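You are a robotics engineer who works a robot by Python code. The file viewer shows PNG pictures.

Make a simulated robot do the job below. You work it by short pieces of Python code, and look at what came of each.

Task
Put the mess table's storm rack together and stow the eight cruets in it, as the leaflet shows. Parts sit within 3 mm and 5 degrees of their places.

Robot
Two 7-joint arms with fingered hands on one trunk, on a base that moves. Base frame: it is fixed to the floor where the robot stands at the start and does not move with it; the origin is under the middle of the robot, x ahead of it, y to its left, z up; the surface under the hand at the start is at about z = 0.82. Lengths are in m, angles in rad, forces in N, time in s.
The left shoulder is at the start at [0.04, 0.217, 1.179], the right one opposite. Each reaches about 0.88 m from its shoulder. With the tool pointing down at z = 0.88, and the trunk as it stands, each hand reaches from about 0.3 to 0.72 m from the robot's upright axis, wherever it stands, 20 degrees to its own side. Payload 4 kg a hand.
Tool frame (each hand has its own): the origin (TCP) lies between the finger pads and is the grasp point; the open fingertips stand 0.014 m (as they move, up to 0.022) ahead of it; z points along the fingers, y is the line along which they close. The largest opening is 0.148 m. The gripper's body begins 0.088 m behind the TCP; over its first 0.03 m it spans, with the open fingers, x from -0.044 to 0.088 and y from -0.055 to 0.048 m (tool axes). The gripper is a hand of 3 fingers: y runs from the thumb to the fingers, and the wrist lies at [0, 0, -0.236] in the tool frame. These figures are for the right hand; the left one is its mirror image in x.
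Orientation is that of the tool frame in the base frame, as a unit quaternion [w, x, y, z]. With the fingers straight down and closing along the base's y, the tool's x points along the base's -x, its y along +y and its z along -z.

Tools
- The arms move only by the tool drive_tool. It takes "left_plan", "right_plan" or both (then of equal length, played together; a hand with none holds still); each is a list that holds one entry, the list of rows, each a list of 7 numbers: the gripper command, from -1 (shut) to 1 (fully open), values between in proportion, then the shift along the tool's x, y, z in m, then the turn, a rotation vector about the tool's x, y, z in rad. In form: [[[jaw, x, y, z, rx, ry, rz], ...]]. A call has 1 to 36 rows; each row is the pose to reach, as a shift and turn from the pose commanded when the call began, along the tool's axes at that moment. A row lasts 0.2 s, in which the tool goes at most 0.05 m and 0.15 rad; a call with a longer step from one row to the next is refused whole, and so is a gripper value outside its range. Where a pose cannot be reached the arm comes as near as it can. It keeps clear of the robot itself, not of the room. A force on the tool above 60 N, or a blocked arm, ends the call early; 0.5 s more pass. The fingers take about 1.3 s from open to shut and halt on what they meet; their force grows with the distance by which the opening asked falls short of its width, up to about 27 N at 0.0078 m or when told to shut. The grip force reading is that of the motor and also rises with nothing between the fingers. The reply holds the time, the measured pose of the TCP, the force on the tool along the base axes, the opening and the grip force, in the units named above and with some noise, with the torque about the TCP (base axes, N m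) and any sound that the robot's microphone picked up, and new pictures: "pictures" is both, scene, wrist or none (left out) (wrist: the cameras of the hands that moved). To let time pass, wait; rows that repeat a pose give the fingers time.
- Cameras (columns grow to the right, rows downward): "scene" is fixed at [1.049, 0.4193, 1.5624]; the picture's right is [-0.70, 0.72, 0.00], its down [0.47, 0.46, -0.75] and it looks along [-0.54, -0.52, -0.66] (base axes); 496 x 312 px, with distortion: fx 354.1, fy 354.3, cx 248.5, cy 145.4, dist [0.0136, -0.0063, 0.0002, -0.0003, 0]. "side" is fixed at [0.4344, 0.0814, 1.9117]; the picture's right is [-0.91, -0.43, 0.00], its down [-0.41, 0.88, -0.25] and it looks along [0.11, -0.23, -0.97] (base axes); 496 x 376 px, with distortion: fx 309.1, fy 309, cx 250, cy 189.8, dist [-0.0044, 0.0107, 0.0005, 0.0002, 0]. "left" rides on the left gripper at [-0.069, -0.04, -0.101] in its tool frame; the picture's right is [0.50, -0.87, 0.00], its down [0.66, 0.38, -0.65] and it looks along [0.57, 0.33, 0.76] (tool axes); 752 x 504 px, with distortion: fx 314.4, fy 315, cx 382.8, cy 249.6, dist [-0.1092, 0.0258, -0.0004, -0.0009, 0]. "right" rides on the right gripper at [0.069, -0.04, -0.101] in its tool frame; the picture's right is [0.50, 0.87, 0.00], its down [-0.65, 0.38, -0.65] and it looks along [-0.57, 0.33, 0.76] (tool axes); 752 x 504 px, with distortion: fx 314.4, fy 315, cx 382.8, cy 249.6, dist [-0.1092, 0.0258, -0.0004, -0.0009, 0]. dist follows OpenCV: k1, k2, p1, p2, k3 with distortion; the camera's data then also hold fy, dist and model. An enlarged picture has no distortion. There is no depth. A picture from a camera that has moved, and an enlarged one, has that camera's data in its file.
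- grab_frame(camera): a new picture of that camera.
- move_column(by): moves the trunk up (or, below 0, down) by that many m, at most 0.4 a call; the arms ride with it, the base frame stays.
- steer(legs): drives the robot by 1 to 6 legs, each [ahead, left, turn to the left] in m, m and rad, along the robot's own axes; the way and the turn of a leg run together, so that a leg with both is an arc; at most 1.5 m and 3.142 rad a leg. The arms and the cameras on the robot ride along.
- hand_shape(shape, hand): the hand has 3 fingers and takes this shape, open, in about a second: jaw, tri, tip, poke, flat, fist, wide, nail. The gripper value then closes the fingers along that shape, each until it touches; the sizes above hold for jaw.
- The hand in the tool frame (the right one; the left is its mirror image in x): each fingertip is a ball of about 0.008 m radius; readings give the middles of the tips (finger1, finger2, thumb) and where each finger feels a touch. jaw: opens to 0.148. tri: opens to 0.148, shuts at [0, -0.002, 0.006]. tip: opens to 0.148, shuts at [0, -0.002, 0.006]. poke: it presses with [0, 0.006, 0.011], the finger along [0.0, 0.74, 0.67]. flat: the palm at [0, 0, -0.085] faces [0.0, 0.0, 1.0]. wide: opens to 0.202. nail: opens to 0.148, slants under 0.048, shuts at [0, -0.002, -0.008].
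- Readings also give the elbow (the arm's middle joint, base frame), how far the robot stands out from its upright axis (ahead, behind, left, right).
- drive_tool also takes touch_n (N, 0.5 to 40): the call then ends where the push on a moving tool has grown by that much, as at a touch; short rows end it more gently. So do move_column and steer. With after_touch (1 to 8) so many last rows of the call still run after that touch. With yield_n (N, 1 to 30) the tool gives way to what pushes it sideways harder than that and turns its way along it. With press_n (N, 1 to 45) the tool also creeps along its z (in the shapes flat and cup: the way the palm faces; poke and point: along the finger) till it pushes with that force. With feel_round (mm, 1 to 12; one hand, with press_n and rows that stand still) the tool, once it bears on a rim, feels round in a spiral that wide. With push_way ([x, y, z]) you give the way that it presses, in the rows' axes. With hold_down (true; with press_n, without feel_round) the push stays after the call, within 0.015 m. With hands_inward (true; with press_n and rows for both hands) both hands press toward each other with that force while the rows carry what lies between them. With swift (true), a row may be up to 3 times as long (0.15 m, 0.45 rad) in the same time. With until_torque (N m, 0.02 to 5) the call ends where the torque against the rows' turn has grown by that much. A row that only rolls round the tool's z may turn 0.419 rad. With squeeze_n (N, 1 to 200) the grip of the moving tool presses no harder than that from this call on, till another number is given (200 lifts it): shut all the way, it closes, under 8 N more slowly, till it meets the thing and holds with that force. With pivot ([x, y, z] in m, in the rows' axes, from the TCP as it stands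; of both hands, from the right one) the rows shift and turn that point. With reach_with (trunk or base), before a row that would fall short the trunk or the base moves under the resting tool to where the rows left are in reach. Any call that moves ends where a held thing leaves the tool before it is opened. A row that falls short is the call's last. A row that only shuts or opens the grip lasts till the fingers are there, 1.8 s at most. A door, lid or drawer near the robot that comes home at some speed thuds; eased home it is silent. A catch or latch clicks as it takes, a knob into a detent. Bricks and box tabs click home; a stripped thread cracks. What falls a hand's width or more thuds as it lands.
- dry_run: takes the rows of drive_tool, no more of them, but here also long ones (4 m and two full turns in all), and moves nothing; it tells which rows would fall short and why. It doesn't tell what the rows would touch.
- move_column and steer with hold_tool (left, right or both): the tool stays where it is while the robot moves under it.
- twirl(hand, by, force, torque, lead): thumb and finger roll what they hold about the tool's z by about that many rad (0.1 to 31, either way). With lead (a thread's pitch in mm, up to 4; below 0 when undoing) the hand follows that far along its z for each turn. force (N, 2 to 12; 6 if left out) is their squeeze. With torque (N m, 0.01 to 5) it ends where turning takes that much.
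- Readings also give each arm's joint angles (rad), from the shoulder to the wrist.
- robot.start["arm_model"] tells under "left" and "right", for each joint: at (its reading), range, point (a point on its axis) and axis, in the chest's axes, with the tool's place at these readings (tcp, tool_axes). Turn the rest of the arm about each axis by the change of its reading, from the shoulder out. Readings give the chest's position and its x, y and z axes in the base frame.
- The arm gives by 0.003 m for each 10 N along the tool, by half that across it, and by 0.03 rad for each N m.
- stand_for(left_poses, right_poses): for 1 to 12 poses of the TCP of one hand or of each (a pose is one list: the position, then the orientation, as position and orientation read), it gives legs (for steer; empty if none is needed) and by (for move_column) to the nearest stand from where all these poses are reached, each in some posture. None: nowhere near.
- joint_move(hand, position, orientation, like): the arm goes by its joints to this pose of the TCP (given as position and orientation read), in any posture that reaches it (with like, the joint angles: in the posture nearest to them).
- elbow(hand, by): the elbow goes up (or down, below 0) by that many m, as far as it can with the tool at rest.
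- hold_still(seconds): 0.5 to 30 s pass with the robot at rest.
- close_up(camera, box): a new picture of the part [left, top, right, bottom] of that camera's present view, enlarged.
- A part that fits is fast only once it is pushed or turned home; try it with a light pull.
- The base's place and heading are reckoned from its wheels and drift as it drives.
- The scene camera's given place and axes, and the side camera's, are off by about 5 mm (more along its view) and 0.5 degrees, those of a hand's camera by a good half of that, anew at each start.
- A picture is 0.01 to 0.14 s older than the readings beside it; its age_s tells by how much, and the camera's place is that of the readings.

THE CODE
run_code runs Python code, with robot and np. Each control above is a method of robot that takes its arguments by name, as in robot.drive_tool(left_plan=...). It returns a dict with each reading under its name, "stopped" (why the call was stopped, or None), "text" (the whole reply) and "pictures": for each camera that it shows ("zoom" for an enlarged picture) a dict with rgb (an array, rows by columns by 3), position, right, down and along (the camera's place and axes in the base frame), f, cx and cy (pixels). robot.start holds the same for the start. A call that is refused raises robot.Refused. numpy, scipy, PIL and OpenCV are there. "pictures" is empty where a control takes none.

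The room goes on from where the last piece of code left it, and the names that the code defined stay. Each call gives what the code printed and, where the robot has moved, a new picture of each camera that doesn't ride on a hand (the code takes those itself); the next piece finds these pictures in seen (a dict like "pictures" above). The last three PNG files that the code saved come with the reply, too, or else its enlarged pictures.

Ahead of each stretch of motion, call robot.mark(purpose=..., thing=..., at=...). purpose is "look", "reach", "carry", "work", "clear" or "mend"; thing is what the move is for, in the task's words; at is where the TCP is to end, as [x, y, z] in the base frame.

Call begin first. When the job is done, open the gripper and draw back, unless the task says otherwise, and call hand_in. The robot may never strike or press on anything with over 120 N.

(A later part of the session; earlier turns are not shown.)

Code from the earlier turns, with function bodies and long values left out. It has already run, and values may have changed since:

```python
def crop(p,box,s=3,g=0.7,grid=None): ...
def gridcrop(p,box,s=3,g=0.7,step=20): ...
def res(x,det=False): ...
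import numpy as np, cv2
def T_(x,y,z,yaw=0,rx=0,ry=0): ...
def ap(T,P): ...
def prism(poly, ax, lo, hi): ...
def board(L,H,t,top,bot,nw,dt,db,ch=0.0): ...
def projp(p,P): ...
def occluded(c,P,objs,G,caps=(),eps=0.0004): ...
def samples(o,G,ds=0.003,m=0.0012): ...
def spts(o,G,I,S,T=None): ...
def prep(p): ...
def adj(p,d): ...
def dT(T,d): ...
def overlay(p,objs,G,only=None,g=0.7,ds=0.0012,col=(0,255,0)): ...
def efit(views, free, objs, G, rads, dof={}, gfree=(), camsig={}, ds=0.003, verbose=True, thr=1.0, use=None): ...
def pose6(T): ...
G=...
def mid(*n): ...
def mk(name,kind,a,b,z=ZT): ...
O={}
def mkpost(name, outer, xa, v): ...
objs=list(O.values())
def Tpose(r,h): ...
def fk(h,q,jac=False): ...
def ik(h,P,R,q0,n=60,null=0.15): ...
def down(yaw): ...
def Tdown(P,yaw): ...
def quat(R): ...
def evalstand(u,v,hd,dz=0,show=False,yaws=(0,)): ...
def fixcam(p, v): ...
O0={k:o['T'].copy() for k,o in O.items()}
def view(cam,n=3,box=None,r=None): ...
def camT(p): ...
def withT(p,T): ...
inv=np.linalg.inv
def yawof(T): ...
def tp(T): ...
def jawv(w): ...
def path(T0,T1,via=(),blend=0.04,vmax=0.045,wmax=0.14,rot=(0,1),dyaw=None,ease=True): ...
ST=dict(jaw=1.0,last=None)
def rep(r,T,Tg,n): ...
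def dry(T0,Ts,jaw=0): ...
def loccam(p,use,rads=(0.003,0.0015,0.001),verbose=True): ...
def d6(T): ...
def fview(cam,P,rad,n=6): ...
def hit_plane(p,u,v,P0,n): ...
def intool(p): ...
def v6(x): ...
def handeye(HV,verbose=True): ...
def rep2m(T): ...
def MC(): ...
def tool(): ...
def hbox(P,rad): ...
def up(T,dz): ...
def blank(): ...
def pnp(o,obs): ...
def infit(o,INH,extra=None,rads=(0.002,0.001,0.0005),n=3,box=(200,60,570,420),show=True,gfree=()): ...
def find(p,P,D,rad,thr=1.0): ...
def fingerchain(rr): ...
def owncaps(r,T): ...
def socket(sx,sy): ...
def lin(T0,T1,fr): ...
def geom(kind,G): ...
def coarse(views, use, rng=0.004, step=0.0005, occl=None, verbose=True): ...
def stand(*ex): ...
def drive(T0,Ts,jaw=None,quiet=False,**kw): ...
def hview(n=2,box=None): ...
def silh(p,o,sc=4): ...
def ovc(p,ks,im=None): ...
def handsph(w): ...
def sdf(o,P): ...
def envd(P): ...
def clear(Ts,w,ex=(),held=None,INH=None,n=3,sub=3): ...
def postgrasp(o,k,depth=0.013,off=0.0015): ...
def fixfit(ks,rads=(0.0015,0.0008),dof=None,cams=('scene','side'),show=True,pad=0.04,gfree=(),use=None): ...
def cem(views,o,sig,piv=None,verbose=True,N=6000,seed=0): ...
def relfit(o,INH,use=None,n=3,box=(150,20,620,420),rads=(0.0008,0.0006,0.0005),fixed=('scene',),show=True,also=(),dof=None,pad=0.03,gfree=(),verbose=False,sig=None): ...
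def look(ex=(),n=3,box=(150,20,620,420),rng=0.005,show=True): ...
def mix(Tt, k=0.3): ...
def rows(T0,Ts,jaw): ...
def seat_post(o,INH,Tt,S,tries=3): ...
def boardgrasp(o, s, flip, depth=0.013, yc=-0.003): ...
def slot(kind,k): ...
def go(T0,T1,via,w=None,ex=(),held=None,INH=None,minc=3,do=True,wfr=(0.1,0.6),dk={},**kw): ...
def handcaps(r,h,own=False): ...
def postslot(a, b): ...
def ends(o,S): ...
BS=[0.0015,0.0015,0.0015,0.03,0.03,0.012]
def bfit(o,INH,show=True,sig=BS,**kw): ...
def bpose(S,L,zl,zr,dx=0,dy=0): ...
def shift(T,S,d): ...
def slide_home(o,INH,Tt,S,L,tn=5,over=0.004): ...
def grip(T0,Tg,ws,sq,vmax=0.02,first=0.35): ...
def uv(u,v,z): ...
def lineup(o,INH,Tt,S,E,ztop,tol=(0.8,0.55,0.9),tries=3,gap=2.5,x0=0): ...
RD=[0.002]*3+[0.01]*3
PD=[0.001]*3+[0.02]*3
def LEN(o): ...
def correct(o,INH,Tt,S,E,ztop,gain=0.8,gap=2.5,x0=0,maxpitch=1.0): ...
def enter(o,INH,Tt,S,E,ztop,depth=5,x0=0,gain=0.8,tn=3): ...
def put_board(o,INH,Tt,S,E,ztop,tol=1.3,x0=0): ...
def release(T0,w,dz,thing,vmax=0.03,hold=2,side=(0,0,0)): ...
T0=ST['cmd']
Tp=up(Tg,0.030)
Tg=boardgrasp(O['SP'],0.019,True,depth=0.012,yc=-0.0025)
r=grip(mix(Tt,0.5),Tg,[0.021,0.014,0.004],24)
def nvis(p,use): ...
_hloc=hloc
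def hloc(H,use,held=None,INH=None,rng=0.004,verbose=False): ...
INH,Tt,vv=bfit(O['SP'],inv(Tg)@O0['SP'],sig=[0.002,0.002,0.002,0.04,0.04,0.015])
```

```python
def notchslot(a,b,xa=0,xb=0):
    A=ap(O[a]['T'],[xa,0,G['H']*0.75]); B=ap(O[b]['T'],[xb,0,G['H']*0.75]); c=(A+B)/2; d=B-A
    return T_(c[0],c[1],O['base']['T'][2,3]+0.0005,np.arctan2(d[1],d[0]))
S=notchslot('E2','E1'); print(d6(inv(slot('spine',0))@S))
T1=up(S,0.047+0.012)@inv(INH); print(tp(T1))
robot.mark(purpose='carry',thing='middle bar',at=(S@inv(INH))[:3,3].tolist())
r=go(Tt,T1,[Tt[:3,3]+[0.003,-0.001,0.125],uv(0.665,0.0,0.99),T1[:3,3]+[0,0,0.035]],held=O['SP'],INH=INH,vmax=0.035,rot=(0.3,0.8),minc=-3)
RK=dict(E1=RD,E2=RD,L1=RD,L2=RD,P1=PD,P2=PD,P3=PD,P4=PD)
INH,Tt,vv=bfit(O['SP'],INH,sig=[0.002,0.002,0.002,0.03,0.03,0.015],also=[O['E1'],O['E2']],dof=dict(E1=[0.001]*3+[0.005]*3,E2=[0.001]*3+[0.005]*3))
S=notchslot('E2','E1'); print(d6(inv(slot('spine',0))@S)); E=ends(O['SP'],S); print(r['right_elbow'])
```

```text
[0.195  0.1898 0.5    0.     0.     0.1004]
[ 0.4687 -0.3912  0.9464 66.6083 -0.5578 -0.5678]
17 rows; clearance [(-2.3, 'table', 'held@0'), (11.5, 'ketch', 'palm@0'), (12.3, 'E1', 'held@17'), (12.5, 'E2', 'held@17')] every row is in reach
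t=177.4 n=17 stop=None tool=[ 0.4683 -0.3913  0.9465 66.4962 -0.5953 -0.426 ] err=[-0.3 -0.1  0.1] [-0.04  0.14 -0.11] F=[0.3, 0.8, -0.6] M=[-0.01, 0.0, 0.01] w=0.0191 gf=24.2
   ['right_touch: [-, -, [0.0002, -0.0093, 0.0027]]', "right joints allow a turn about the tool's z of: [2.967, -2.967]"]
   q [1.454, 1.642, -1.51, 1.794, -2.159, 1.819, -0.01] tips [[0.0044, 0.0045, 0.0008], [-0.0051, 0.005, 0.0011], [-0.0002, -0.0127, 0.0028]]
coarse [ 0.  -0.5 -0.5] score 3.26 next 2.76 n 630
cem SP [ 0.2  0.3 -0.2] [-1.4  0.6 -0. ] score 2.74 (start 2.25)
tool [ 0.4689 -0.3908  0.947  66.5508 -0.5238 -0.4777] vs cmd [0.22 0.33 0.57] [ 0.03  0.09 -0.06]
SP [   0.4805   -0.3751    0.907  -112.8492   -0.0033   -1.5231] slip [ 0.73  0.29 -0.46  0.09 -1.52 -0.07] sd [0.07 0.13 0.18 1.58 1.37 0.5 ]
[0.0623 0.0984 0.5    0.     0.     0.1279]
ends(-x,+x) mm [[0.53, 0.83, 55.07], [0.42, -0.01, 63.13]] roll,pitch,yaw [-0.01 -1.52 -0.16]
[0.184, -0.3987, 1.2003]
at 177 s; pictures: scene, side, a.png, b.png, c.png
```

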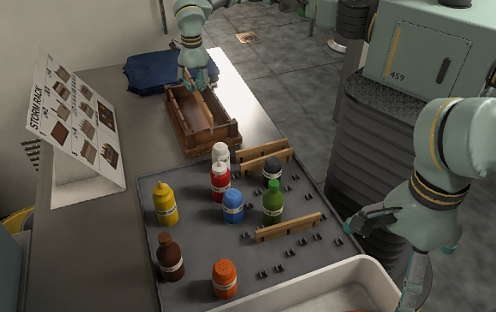

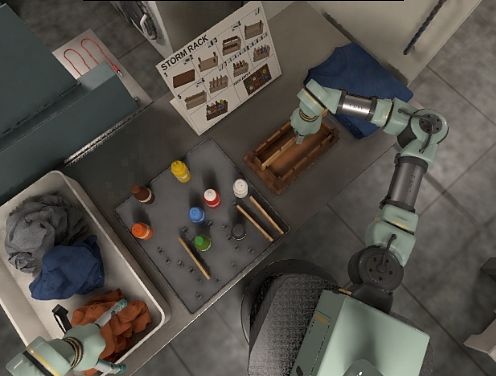

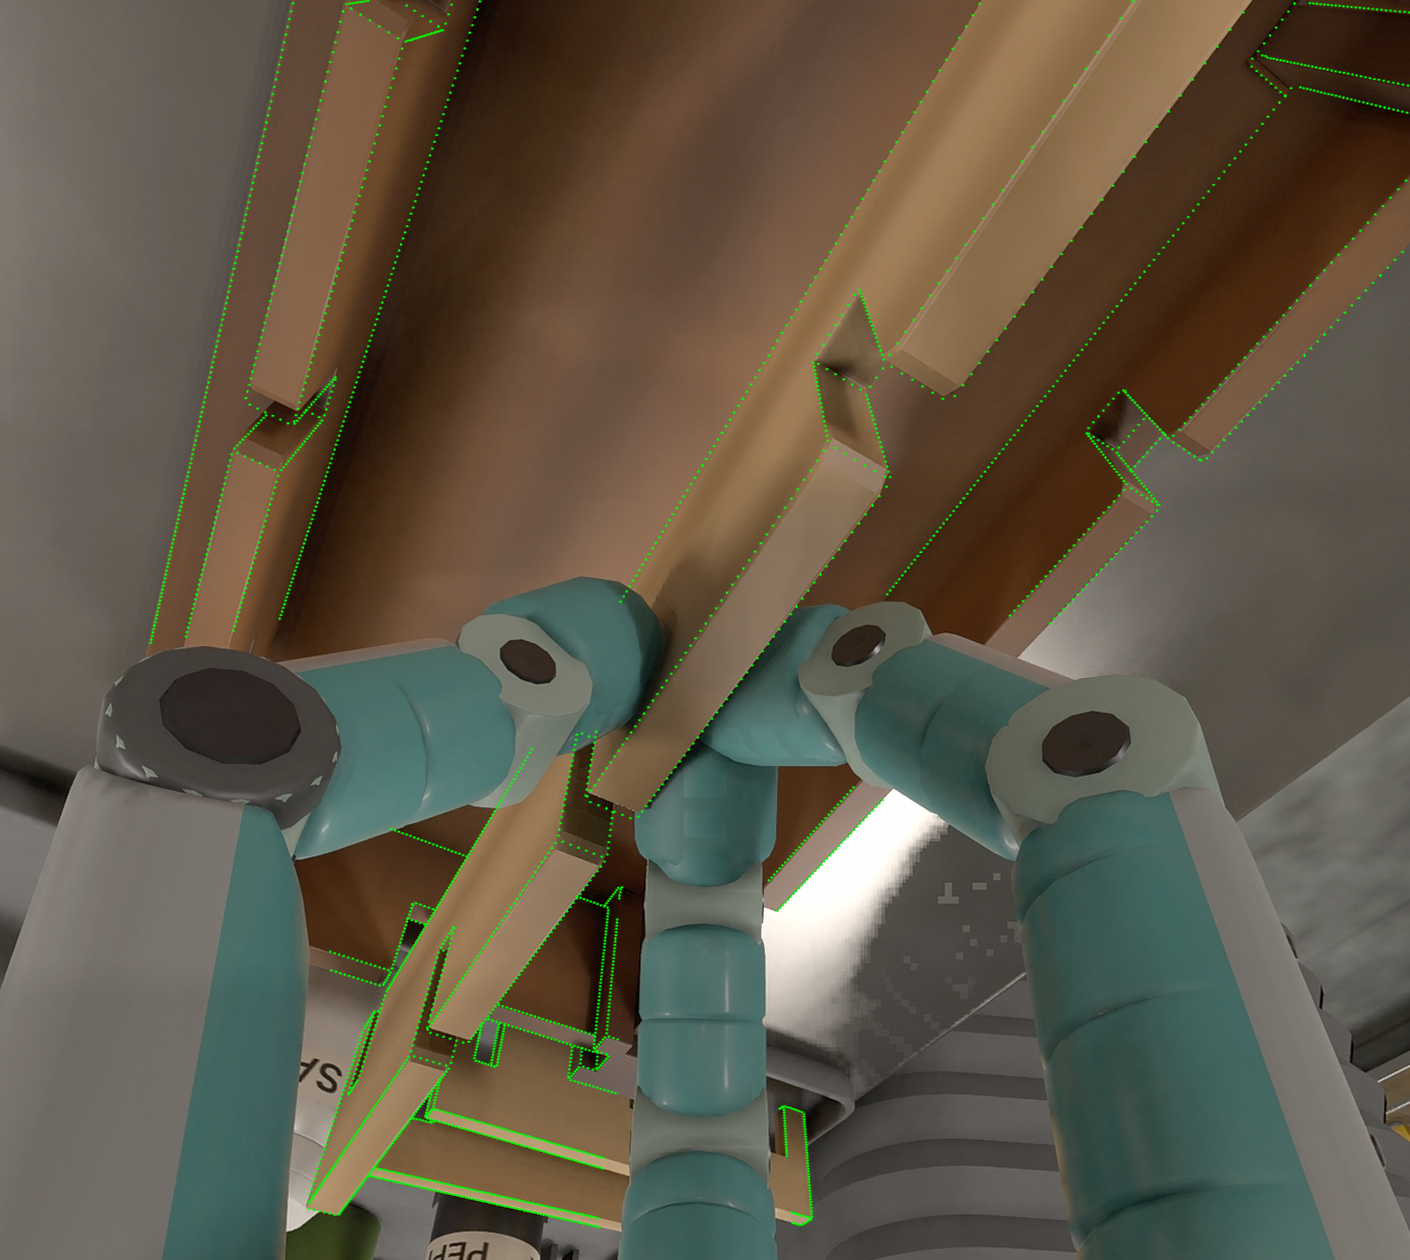

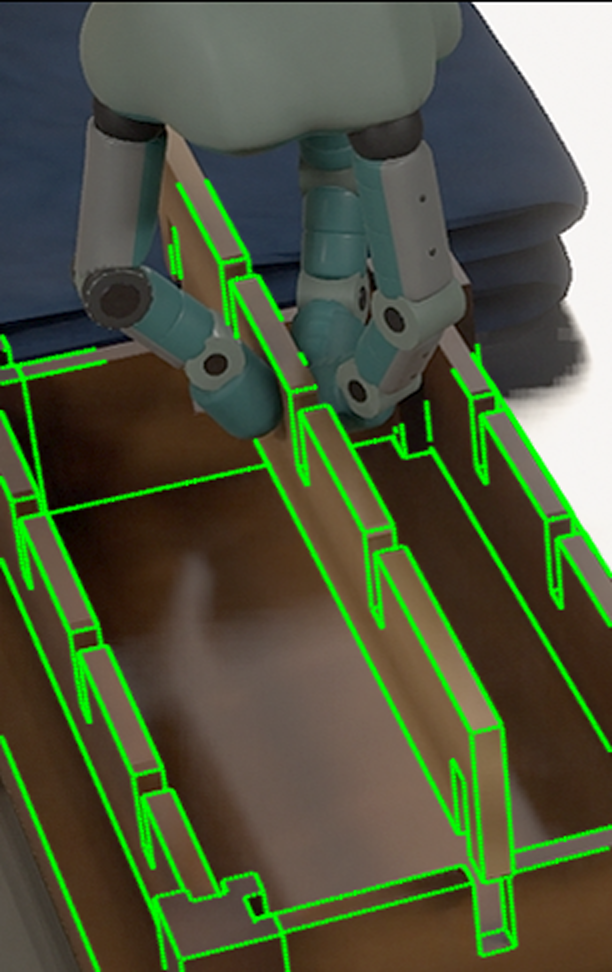

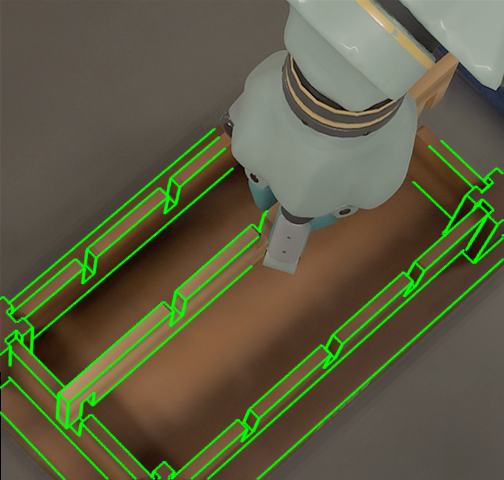

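```python
def halfway(o,INH,Tt,S,z=0.030,tn=3):
    z0=(inv(S)@o['T'])[2,3]; Tf=up(S,z)@inv(INH); n=max(2,int(np.ceil((z0-z)/0.005)))
    Ts=[]
    for i in range(1,n+1):
        Tm=lin(up(Tt,z-z0),Tf,[min(1,i/max(2,n-2))])[0]; Ts.append(up(Tm,(z0-z)*(1-i/n)))
    r=drive(Tt,Ts,touch_n=tn); INH,Tt,vv=bfit(o,INH,show=False); return INH,Tt,ends(o,S)
def home(o,INH,Tt,S,E,tn=5,over=0.004,gain=0.6):
    z=E[:,2].mean(); lat=-E[:,:2].mean(0)*gain
    r=drive(Tt,[shift(Tt,S,[*lat,x-z]) for x in np.r_[np.arange(z-3,2,-4.5),0.5,-over*500,-over*1000]],touch_n=tn)
    INH,Tt,vv=bfit(o,INH); return INH,Tt,ends(o,S)
INH,Tt,E=halfway(O['SP'],INH,Tt,S)
if np.abs(E[:,:2]).max()<1.8 and abs(E[0,2]-E[1,2])<4 and E[:,2].max()<36: INH,Tt,E=home(O['SP'],INH,Tt,S,E)
else: bfit(O['SP'],INH)
```

```text
t=179.2 n=6 stop=None tool=[ 0.4668 -0.3922  0.9164 66.5838  0.612  -1.4128] err=[-1.5 -1.  -1. ] [-0.27 -0.34 -0.11] F=[0.1, -0.4, -1.1] M=[0.0, -0.01, -0.01] w=0.019 gf=24.5
   ['right_touch: [-, -, [0.0002, -0.0089, 0.003]]', "right joints allow a turn about the tool's z of: [2.967, -2.967]"]
   q [1.41, 1.649, -1.566, 1.778, -2.084, 1.662, 0.037] tips [[0.0044, 0.0045, 0.0008], [-0.0051, 0.005, 0.0011], [-0.0002, -0.0127, 0.0028]]
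coarse [ 0.5  0.  -0.5] score 2.88 next 2.68 n 564
cem SP [-0.2  0.2 -0.7] [ 0.1 -0.   0. ] score 2.80 (start 2.79)
tool [ 0.4672 -0.3914  0.9182 66.513   0.8217 -1.3315] vs cmd [-1.15 -0.15  0.8 ] [-0.06 -0.26 -0.18]
SP [   0.4793   -0.3748    0.8787 -112.8377    0.2823   -0.0228] slip [ 0.11  0.01 -0.    0.02 -0.07  0.03] sd [0.06 0.13 0.17 1.52 1.39 0.47]
ends(-x,+x) mm [[0.67, -0.36, 30.78], [0.67, -1.14, 30.9]] roll,pitch,yaw [ 0.28 -0.02 -0.15]
t=181.6 n=9 stop=stopped in row 9 (right hand): the force on the tool changed by as much as was asked; the commanded pose now lies on the row's line, as far along as the tool got tool=[ 0.4691 -0.3908  0.8859 66.4924  0.6449 -1.4992] err=[1.3 0.4 2.6] [-0.18 -0.17 -0.02] F=[0.3, -0.8, -0.1] M=[-0.03, 0.01, -0.02] w=0.019 gf=24.1
   ['right_touch: [-, -, [0.0009, -0.0091, 0.0028]]', "right joints allow a turn about the tool's z of: [2.793, -2.967]", "stopped in row 9 (right hand): the force on the tool changed by as much as was asked; the commanded pose now lies on the row's line, as far along as the tool got"]
   q [1.358, 1.628, -1.614, 1.761, -2.049, 1.532, 0.096] tips [[0.0044, 0.0045, 0.0008], [-0.0051, 0.005, 0.0011], [-0.0002, -0.0127, 0.0028]]
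coarse [ 0.  -1.  -1.5] score 2.48 next 2.13 n 366
cem SP [-0.1 -0.1 -0.3] [0.1 0.  0.2] score 2.89 (start 2.81)
tool [ 0.4689 -0.3903  0.8872 66.4921  0.7981 -1.4863] vs cmd [-0.21  0.51  1.27] [0.15 0.01 0.  ]
SP [   0.4811   -0.3738    0.8478 -112.7047    0.4459    0.0944] slip [ 0.04 -0.01  0.05  0.01  0.08  0.15] sd [0.06 0.13 0.18 1.64 1.49 0.52]
ends(-x,+x) mm [[-0.96, 0.55, 0.22], [-0.96, 0.48, -0.28]] roll,pitch,yaw [ 0.45  0.09 -0.01]
at 182 s; pictures: scene, side, a.png, b.png, c.png
```

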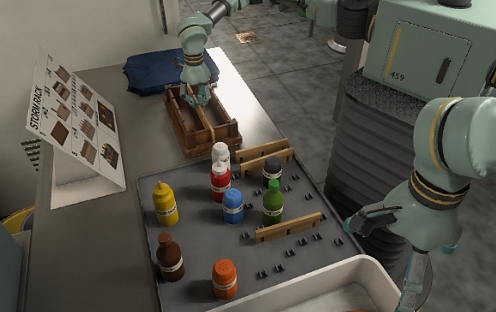

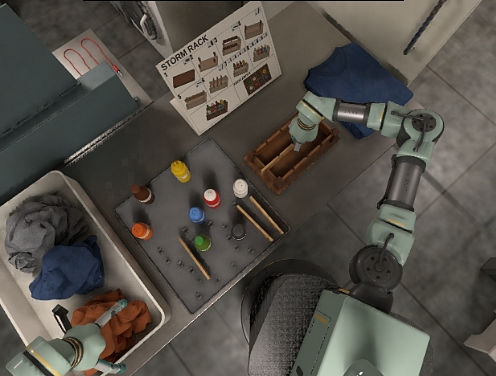

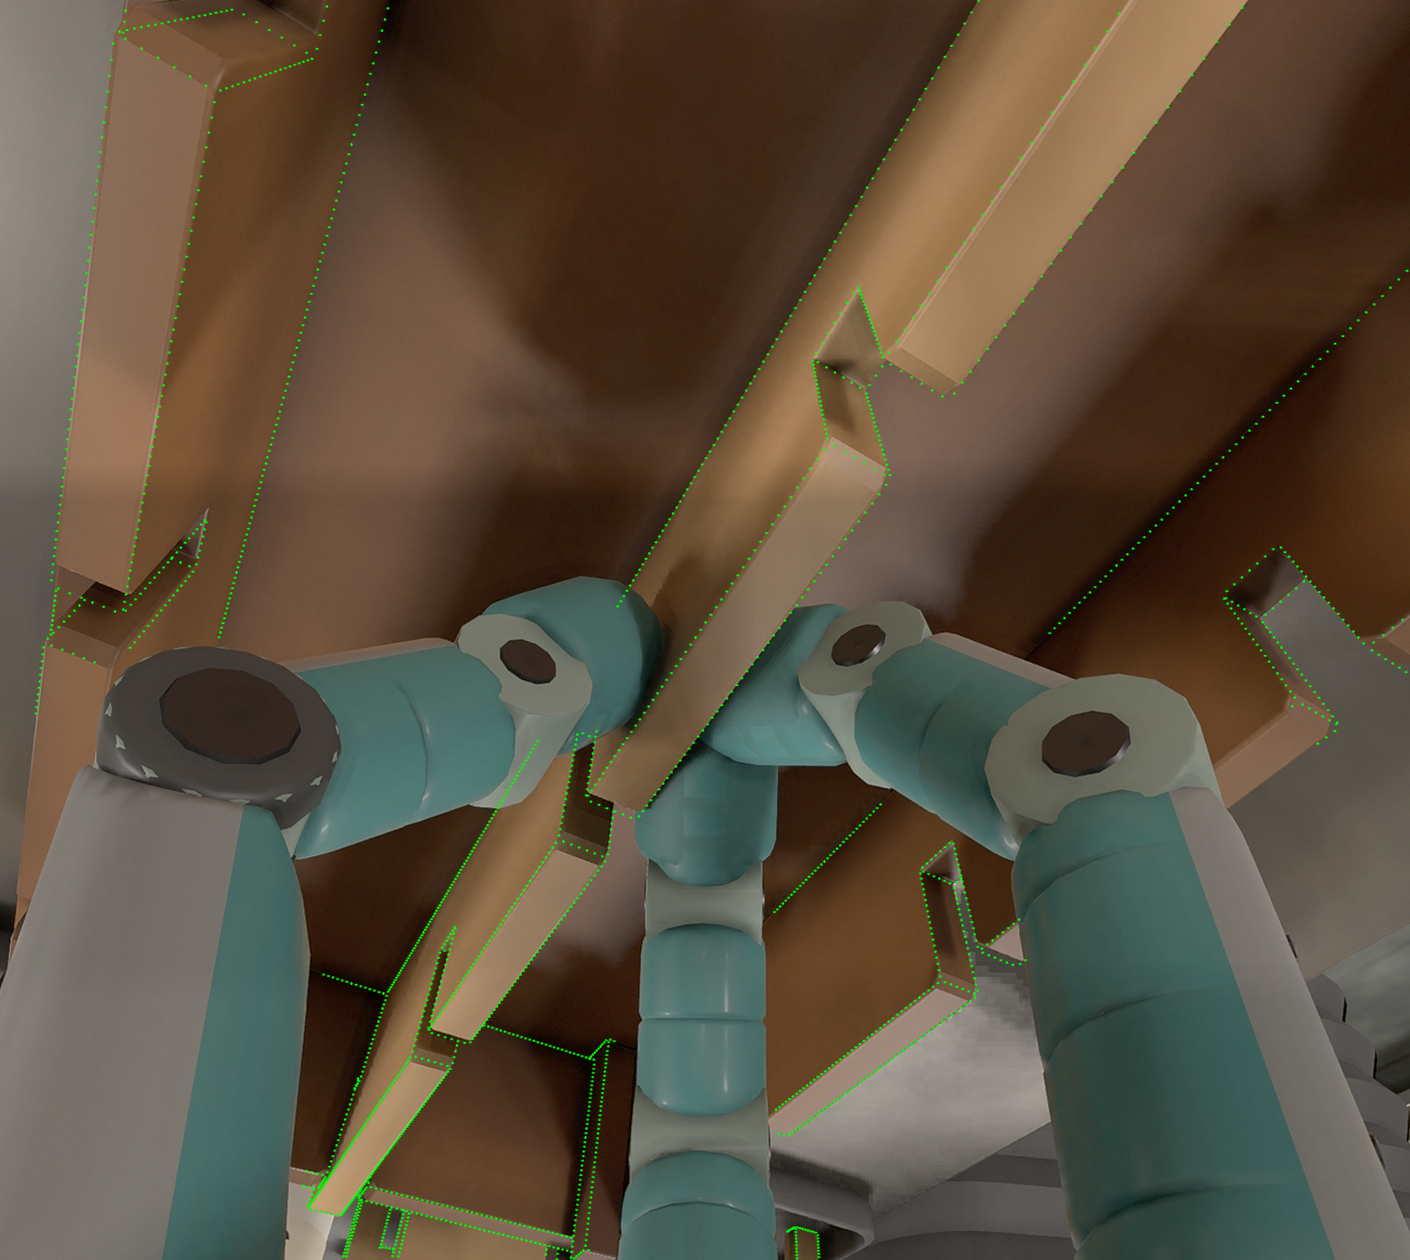

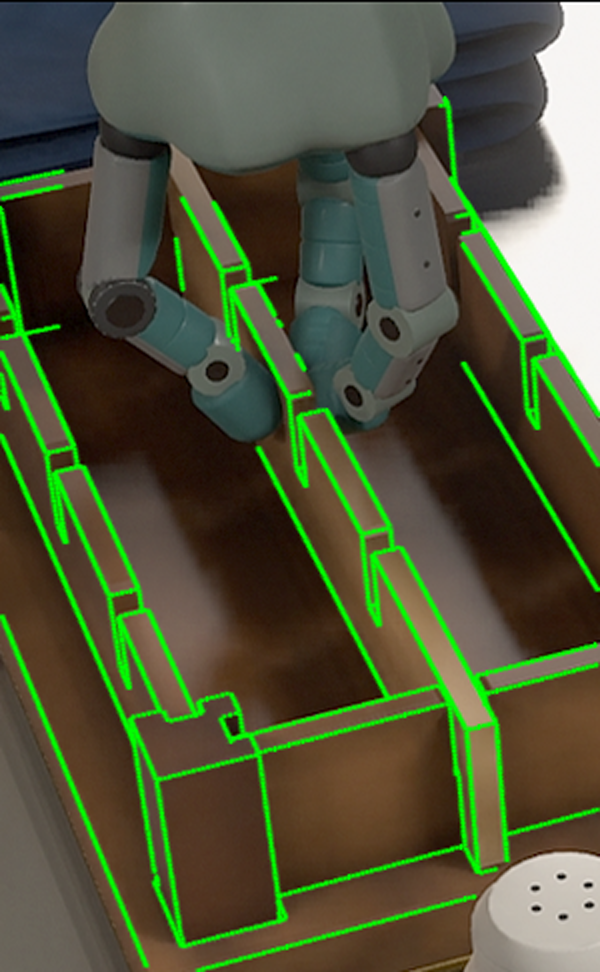

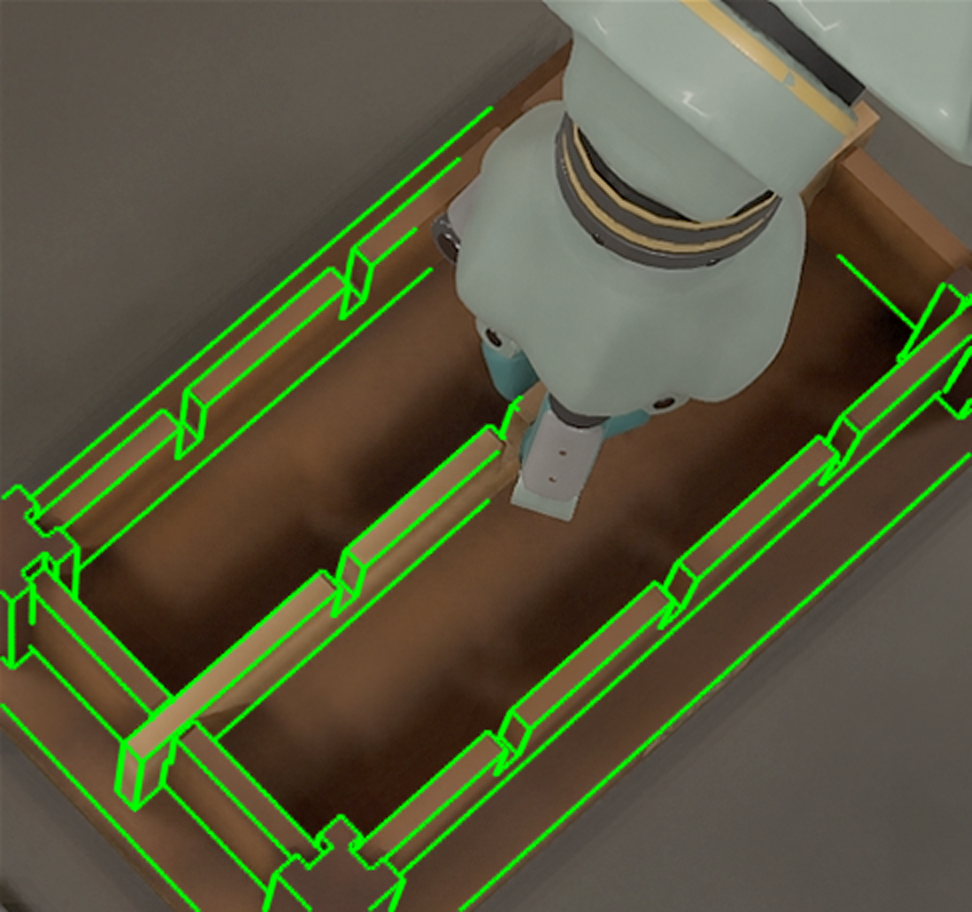

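```python
import inspect
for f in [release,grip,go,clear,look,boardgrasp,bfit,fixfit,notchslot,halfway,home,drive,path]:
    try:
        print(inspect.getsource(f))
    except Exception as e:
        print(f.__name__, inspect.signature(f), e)
blank()
```

```text
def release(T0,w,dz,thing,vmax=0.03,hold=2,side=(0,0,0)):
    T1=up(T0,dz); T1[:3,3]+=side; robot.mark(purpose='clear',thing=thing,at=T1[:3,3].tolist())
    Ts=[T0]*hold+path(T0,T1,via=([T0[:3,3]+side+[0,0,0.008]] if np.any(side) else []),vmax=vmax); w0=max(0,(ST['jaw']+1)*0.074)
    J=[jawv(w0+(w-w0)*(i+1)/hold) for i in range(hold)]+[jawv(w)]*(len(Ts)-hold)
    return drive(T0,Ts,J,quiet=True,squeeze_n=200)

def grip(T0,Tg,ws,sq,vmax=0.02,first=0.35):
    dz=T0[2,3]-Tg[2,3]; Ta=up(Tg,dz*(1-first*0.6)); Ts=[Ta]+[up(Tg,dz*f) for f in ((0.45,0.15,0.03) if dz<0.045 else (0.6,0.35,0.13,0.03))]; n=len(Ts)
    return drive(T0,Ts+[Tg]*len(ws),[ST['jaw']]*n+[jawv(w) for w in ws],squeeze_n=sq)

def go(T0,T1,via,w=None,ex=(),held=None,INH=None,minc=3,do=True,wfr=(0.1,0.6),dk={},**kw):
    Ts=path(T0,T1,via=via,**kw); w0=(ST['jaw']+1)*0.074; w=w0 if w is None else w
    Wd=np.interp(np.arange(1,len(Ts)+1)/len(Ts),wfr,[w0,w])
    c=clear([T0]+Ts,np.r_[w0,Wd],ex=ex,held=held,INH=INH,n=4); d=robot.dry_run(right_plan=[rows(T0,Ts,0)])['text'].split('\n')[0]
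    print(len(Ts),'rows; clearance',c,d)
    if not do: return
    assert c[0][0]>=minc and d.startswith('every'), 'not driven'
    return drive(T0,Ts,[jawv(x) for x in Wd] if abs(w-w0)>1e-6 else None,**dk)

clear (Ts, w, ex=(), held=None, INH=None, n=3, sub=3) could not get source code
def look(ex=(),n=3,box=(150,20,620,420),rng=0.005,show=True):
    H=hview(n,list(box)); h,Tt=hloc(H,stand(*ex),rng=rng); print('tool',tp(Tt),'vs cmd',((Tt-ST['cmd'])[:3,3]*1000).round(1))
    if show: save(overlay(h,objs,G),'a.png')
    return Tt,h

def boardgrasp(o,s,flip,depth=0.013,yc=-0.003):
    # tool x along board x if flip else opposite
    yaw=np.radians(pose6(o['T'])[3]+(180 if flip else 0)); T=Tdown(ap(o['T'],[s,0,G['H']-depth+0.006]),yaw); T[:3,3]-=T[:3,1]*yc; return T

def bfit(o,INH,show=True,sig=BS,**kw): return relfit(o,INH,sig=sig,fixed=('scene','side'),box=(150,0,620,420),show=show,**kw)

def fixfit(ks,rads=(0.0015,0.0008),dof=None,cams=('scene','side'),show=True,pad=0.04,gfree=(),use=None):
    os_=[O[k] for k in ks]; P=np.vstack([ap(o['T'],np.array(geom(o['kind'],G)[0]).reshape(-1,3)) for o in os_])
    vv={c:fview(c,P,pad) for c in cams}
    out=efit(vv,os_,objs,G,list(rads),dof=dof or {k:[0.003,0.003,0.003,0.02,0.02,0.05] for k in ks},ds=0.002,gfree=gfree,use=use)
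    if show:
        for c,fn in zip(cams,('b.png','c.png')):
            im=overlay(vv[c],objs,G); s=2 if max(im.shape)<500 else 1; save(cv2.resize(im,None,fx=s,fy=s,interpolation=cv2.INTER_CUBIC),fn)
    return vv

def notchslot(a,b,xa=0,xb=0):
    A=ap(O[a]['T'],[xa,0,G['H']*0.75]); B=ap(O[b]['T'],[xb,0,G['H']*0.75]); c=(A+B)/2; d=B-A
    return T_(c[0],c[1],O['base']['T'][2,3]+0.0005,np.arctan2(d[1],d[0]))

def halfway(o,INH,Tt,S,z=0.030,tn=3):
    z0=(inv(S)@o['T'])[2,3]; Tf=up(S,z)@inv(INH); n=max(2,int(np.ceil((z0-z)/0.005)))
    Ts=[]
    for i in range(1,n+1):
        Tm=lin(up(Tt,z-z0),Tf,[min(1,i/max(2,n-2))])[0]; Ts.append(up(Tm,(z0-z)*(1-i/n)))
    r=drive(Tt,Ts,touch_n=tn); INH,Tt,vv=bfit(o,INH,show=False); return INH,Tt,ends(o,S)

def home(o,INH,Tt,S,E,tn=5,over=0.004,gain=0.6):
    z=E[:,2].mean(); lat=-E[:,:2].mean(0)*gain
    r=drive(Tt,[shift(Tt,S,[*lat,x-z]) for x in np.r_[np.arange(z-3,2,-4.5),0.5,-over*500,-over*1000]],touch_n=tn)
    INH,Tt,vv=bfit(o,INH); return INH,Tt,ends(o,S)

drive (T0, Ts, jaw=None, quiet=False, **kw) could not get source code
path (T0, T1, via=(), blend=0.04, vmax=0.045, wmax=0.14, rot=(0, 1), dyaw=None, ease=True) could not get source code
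at 182 s; pictures: a.png
```

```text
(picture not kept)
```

```python
print(tp(Tt), tp(ST['cmd']), ST['jaw'])
print(clear([Tt,up(Tt,0.04)],0.030,ex=('SP',),n=4))
r=release(Tt,0.030,0.04,'middle bar')
Tt,h=look()
```

```text
[ 0.4689 -0.3903  0.8872 66.4921  0.7981 -1.4863] [ 0.4691 -0.3908  0.8859 66.4924  0.6449 -1.4992] -0.9459459459459459
[(17.5, 'L1', 'thmid@0'), (24.7, 'base', 'f1tip@0'), (27.3, 'L2', 'f1mid@0'), (44.5, 'table', 'f1tip@0')]
coarse [ 0.5 -0.5  1.5] score 3.12 next 2.86 n 945
tool [ 0.4683 -0.3903  0.9257 66.5508  0.8206 -1.3995] vs cmd [-0.6  0.1 -1.5]
at 184 s; pictures: scene, side, a.png
```

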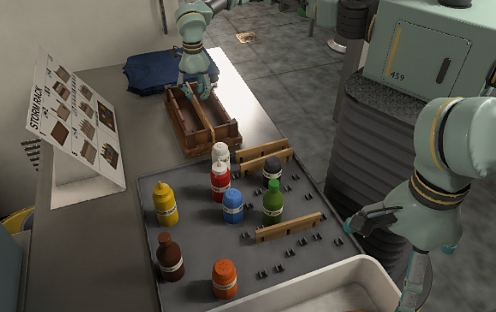

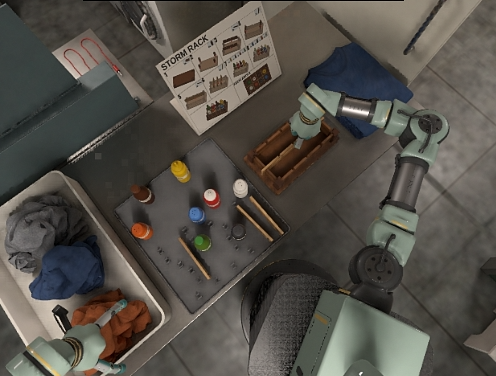

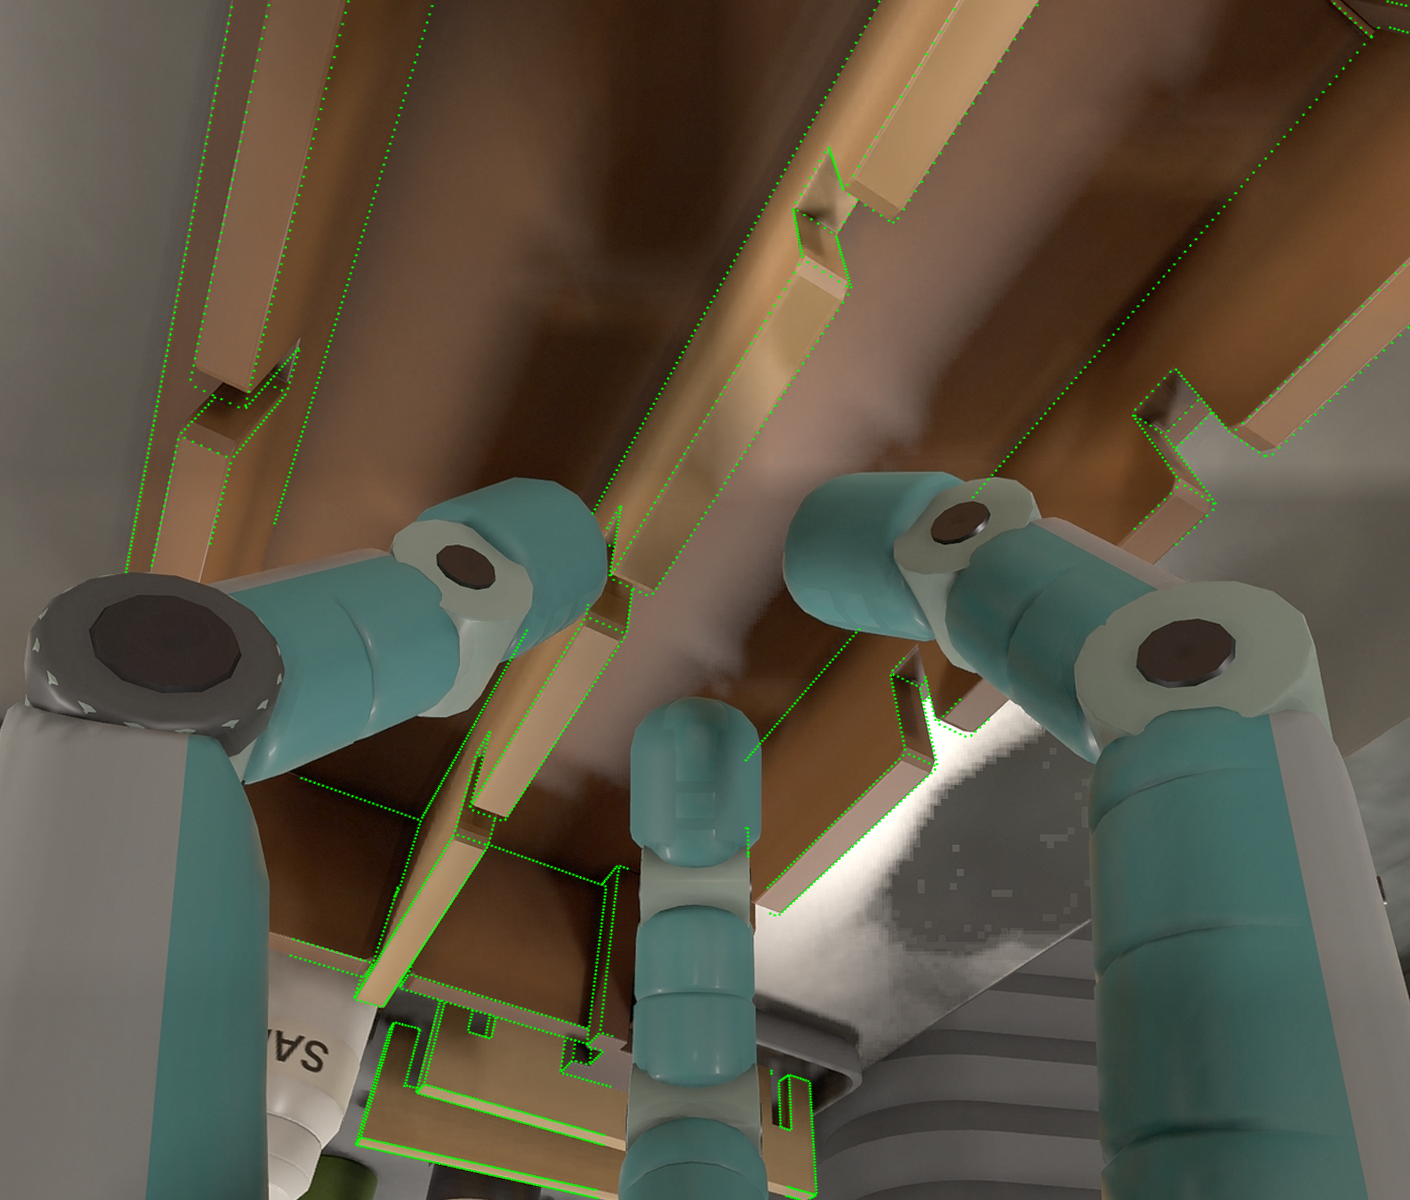

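```python
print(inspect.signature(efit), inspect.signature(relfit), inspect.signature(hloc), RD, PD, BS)
print(G)
Bi=inv(O['base']['T'])
for k in ['L1','L2','SP','E1','E2']: print(k, (Bi@O[k]['T'])[:3,3].round(4)*1000, pose6(Bi@O[k]['T'])[3:].round(2))
vv=fixfit(['L1','L2','SP'],dof={k:RD for k in ['L1','L2','SP']})
for k in ['L1','L2','SP']: print(k, (Bi@O[k]['T'])[:3,3].round(4)*1000, pose6(Bi@O[k]['T'])[3:].round(2))
for k in ['D1','D2','D3']: print(k,pose6(O[k]['T']).round(4))
```

```text
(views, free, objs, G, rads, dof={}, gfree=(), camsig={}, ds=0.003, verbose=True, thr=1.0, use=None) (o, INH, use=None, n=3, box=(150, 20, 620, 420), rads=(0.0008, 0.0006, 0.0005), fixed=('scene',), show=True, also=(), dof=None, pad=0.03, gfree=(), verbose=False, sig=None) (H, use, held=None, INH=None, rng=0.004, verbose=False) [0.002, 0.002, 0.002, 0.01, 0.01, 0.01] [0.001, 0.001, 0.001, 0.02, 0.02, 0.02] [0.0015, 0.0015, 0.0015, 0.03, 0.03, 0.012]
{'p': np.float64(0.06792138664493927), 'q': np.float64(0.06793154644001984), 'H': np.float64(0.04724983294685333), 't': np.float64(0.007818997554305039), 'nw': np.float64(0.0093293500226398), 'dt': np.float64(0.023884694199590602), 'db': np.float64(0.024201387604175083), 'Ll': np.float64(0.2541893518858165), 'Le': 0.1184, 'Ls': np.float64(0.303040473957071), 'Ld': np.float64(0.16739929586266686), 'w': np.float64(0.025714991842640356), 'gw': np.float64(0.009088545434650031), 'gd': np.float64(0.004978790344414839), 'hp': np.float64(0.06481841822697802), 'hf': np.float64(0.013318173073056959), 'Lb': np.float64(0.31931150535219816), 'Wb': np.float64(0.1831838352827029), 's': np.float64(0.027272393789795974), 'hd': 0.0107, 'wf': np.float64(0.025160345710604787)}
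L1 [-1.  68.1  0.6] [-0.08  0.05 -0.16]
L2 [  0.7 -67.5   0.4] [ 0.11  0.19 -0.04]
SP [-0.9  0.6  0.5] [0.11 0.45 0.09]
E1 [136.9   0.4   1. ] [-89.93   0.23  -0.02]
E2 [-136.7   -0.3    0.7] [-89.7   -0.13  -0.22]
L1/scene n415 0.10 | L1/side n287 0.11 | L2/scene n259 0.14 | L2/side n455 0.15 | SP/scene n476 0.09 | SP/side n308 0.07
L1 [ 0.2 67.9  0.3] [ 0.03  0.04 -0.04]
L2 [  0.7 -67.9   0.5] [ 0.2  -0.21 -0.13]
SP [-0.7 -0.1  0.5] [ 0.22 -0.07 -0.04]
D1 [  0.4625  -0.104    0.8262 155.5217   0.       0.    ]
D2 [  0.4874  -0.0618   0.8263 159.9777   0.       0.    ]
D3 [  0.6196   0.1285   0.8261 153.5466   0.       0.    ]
at 184 s; pictures: b.png, c.png
```

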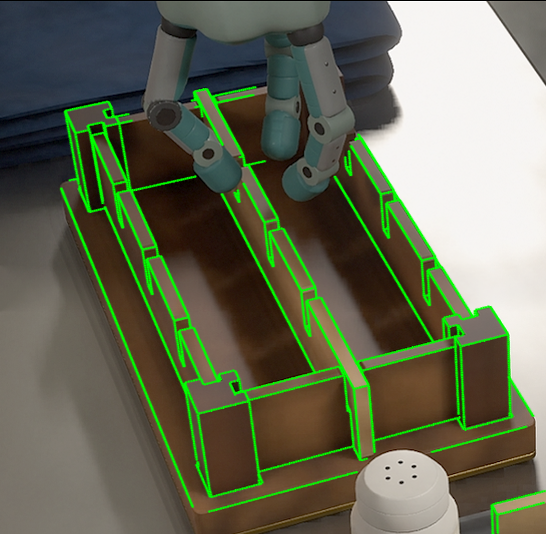

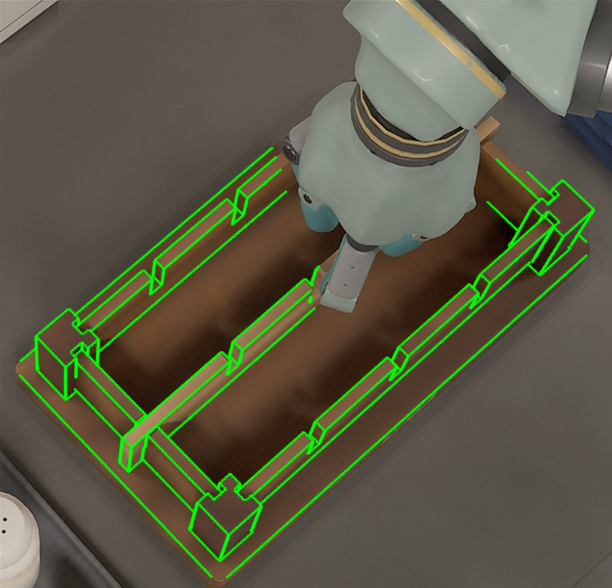

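```python
p=G['p']
def dslot(k):
    S=notchslot('L1','L2',k*p,k*p); c=ap(O['SP']['T'],[k*p,0,0]); 
    d=inv(S)@np.r_[c,1]; S[:3,3]+=S[:3,1]*d[1]*0.33
    return S
for k in (-1,0,1): print(pose6(dslot(k)).round(4))
S=dslot(1)
for nm in ['D1','D2','D3']:
    for flip in (False,True):
        for s in (-0.038,-0.034,-0.03,-0.026,0.026,0.03,0.034,0.038):
            Tg=boardgrasp(O[nm],s,flip); INH_=inv(Tg)@O[nm]['T']
            ex=(nm,)+(('D1',) if nm!='D1' else ())+(('D2',) if nm=='D3' else ())
            c1=clear([up(Tg,0.04),Tg],0.030,ex=ex+('table','tray'),n=2)
            Tp=S@inv(INH_); c2=clear([up(Tp,0.02),Tp],0.028,ex=(nm,),n=2); c3=clear([Tp],0.008,ex=(nm,),n=1)
            print(nm,flip,s,'yaw %.0f'%tp(Tg)[3],c1[:1],c2[:1],c3[:1])
blank()
```

```text
[  0.5065  -0.3118   0.8479 157.366    0.       0.    ]
[  0.4803  -0.3744   0.8479 157.366    0.       0.    ]
[  0.4541  -0.4371   0.8479 157.3661   0.       0.    ]
D1 False -0.038 yaw 156 [(1.4, 'D2', 'thmid@1')] [(-11.1, 'L1', 'f1tip@1')] [(-7.7, 'L1', 'f1tip@0')]
D1 False -0.034 yaw 156 [(1.2, 'D2', 'thmid@1')] [(-8.5, 'L1', 'f1tip@1')] [(-4.6, 'L1', 'f1tip@0')]
D1 False -0.03 yaw 156 [(0.9, 'D2', 'thmid@1')] [(-11.3, 'SP', 'f2tip@1')] [(-7.7, 'SP', 'f2tip@0')]
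D1 False -0.026 yaw 156 [(0.7, 'D2', 'thmid@1')] [(-12.8, 'SP', 'f2tip@1')] [(-8.9, 'SP', 'f2tip@0')]
D1 False 0.026 yaw 156 [(-2.3, 'D2', 'thmid@1')] [(-12.7, 'SP', 'f1tip@1')] [(-8.9, 'SP', 'f1tip@0')]
D1 False 0.03 yaw 156 [(-2.5, 'D2', 'thmid@1')] [(-11.3, 'SP', 'f1tip@1')] [(-7.7, 'SP', 'f1tip@0')]
D1 False 0.034 yaw 156 [(-2.6, 'D2', 'thmid@1')] [(-8.5, 'L2', 'f2tip@1')] [(-4.7, 'L2', 'f2tip@0')]
D1 False 0.038 yaw 156 [(-2.8, 'D2', 'thmid@1')] [(-11.5, 'L2', 'f2tip@1')] [(-8.0, 'L2', 'f2tip@0')]
D1 True -0.038 yaw -24 [(11.7, 'D2', 'f1mid@1')] [(-11.1, 'L1', 'f2tip@1')] [(-7.6, 'L1', 'f2tip@0')]
D1 True -0.034 yaw -24 [(11.4, 'D2', 'f1mid@1')] [(-8.4, 'L1', 'f2tip@1')] [(-4.5, 'L1', 'f2tip@0')]
D1 True -0.03 yaw -24 [(11.1, 'D2', 'f1mid@1')] [(-11.3, 'SP', 'f1tip@1')] [(-7.7, 'SP', 'f1tip@0')]
D1 True -0.026 yaw -24 [(10.8, 'D2', 'f1mid@1')] [(-12.7, 'SP', 'f1tip@1')] [(-8.9, 'SP', 'f1tip@0')]
D1 True 0.026 yaw -24 [(7.0, 'D2', 'f1mid@1')] [(-12.8, 'SP', 'f2tip@1')] [(-8.9, 'SP', 'f2tip@0')]
D1 True 0.03 yaw -24 [(6.7, 'D2', 'f1mid@1')] [(-11.3, 'SP', 'f2tip@1')] [(-7.7, 'SP', 'f2tip@0')]
D1 True 0.034 yaw -24 [(6.4, 'D2', 'f1mid@1')] [(-8.5, 'L2', 'f1tip@1')] [(-4.7, 'L2', 'f1tip@0')]
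D1 True 0.038 yaw -24 [(6.1, 'D2', 'f1mid@1')] [(-11.4, 'L2', 'f1tip@1')] [(-7.9, 'L2', 'f1tip@0')]
D2 False -0.038 yaw 160 [(-8.8, 'pepper', 'thprox@1')] [(-11.1, 'L1', 'f1tip@1')] [(-7.7, 'L1', 'f1tip@0')]
D2 False -0.034 yaw 160 [(-12.5, 'pepper', 'thprox@1')] [(-8.5, 'L1', 'f1tip@1')] [(-4.6, 'L1', 'f1tip@0')]
D2 False -0.03 yaw 160 [(-16.0, 'pepper', 'thprox@1')] [(-11.3, 'SP', 'f2tip@1')] [(-7.7, 'SP', 'f2tip@0')]
D2 False -0.026 yaw 160 [(-19.2, 'pepper', 'thprox@1')] [(-12.8, 'SP', 'f2tip@1')] [(-8.9, 'SP', 'f2tip@0')]
D2 False 0.026 yaw 160 [(9.4, 'pepper', 'thmid@1')] [(-12.7, 'SP', 'f1tip@1')] [(-8.9, 'SP', 'f1tip@0')]
D2 False 0.03 yaw 160 [(13.1, 'pepper', 'thmid@1')] [(-11.3, 'SP', 'f1tip@1')] [(-7.7, 'SP', 'f1tip@0')]
D2 False 0.034 yaw 160 [(16.9, 'pepper', 'thmid@1')] [(-8.5, 'L2', 'f2tip@1')] [(-4.7, 'L2', 'f2tip@0')]
D2 False 0.038 yaw 160 [(20.7, 'pepper', 'thmid@1')] [(-11.5, 'L2', 'f2tip@1')] [(-8.0, 'L2', 'f2tip@0')]
D2 True -0.038 yaw -20 [(2.8, 'pepper', 'f1mid@1')] [(-11.1, 'L1', 'f2tip@1')] [(-7.6, 'L1', 'f2tip@0')]
D2 True -0.034 yaw -20 [(4.8, 'pepper', 'f1mid@1')] [(-8.4, 'L1', 'f2tip@1')] [(-4.5, 'L1', 'f2tip@0')]
D2 True -0.03 yaw -20 [(7.1, 'pepper', 'f1mid@1')] [(-11.3, 'SP', 'f1tip@1')] [(-7.7, 'SP', 'f1tip@0')]
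D2 True -0.026 yaw -20 [(9.4, 'pepper', 'f1mid@1')] [(-12.7, 'SP', 'f1tip@1')] [(-8.9, 'SP', 'f1tip@0')]
D2 True 0.026 yaw -20 [(-2.1, 'pepper', 'f2prox@1')] [(-12.8, 'SP', 'f2tip@1')] [(-8.9, 'SP', 'f2tip@0')]
D2 True 0.03 yaw -20 [(-2.5, 'pepper', 'f2prox@1')] [(-11.3, 'SP', 'f2tip@1')] [(-7.7, 'SP', 'f2tip@0')]
D2 True 0.034 yaw -20 [(-2.3, 'pepper', 'f2prox@1')] [(-8.5, 'L2', 'f1tip@1')] [(-4.7, 'L2', 'f1tip@0')]
D2 True 0.038 yaw -20 [(-1.6, 'pepper', 'f2prox@1')] [(-11.4, 'L2', 'f1tip@1')] [(-7.9, 'L2', 'f1tip@0')]
D3 False -0.038 yaw 154 [(-0.6, 'oil', 'palm@1')] [(-11.1, 'L1', 'f1tip@1')] [(-7.7, 'L1', 'f1tip@0')]
D3 False -0.034 yaw 154 [(-1.3, 'oil', 'palm@1')] [(-8.5, 'L1', 'f1tip@1')] [(-4.6, 'L1', 'f1tip@0')]
D3 False -0.03 yaw 154 [(-2.0, 'oil', 'palm@1')] [(-11.3, 'SP', 'f2tip@1')] [(-7.7, 'SP', 'f2tip@0')]
D3 False -0.026 yaw 154 [(-3.1, 'oil', 'palm@1')] [(-12.8, 'SP', 'f2tip@1')] [(-8.9, 'SP', 'f2tip@0')]
D3 False 0.026 yaw 154 [(-11.4, 'oil', 'f1prox@1')] [(-12.7, 'SP', 'f1tip@1')] [(-8.9, 'SP', 'f1tip@0')]
D3 False 0.03 yaw 154 [(-11.3, 'oil', 'f1prox@1')] [(-11.3, 'SP', 'f1tip@1')] [(-7.7, 'SP', 'f1tip@0')]
D3 False 0.034 yaw 154 [(-10.6, 'oil', 'f1prox@1')] [(-8.5, 'L2', 'f2tip@1')] [(-4.7, 'L2', 'f2tip@0')]
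D3 False 0.038 yaw 154 [(-9.3, 'oil', 'f1prox@1')] [(-11.5, 'L2', 'f2tip@1')] [(-8.0, 'L2', 'f2tip@0')]
D3 True -0.038 yaw -26 [(-17.1, 'oil', 'thmid@1')] [(-11.1, 'L1', 'f2tip@1')] [(-7.6, 'L1', 'f2tip@0')]
D3 True -0.034 yaw -26 [(-20.8, 'oil', 'thmid@1')] [(-8.4, 'L1', 'f2tip@1')] [(-4.5, 'L1', 'f2tip@0')]
D3 True -0.03 yaw -26 [(-24.4, 'oil', 'thmid@1')] [(-11.3, 'SP', 'f1tip@1')] [(-7.7, 'SP', 'f1tip@0')]
D3 True -0.026 yaw -26 [(-27.6, 'oil', 'thmid@1')] [(-12.7, 'SP', 'f1tip@1')] [(-8.9, 'SP', 'f1tip@0')]
D3 True 0.026 yaw -26 [(9.5, 'oil', 'thprox@1')] [(-12.8, 'SP', 'f2tip@1')] [(-8.9, 'SP', 'f2tip@0')]
D3 True 0.03 yaw -26 [(13.5, 'oil', 'thprox@1')] [(-11.3, 'SP', 'f2tip@1')] [(-7.7, 'SP', 'f2tip@0')]
D3 True 0.034 yaw -26 [(17.5, 'oil', 'thprox@1')] [(-8.5, 'L2', 'f1tip@1')] [(-4.7, 'L2', 'f1tip@0')]
D3 True 0.038 yaw -26 [(21.5, 'oil', 'thprox@1')] [(-11.4, 'L2', 'f1tip@1')] [(-7.9, 'L2', 'f1tip@0')]
at 184 s; pictures: a.png
```

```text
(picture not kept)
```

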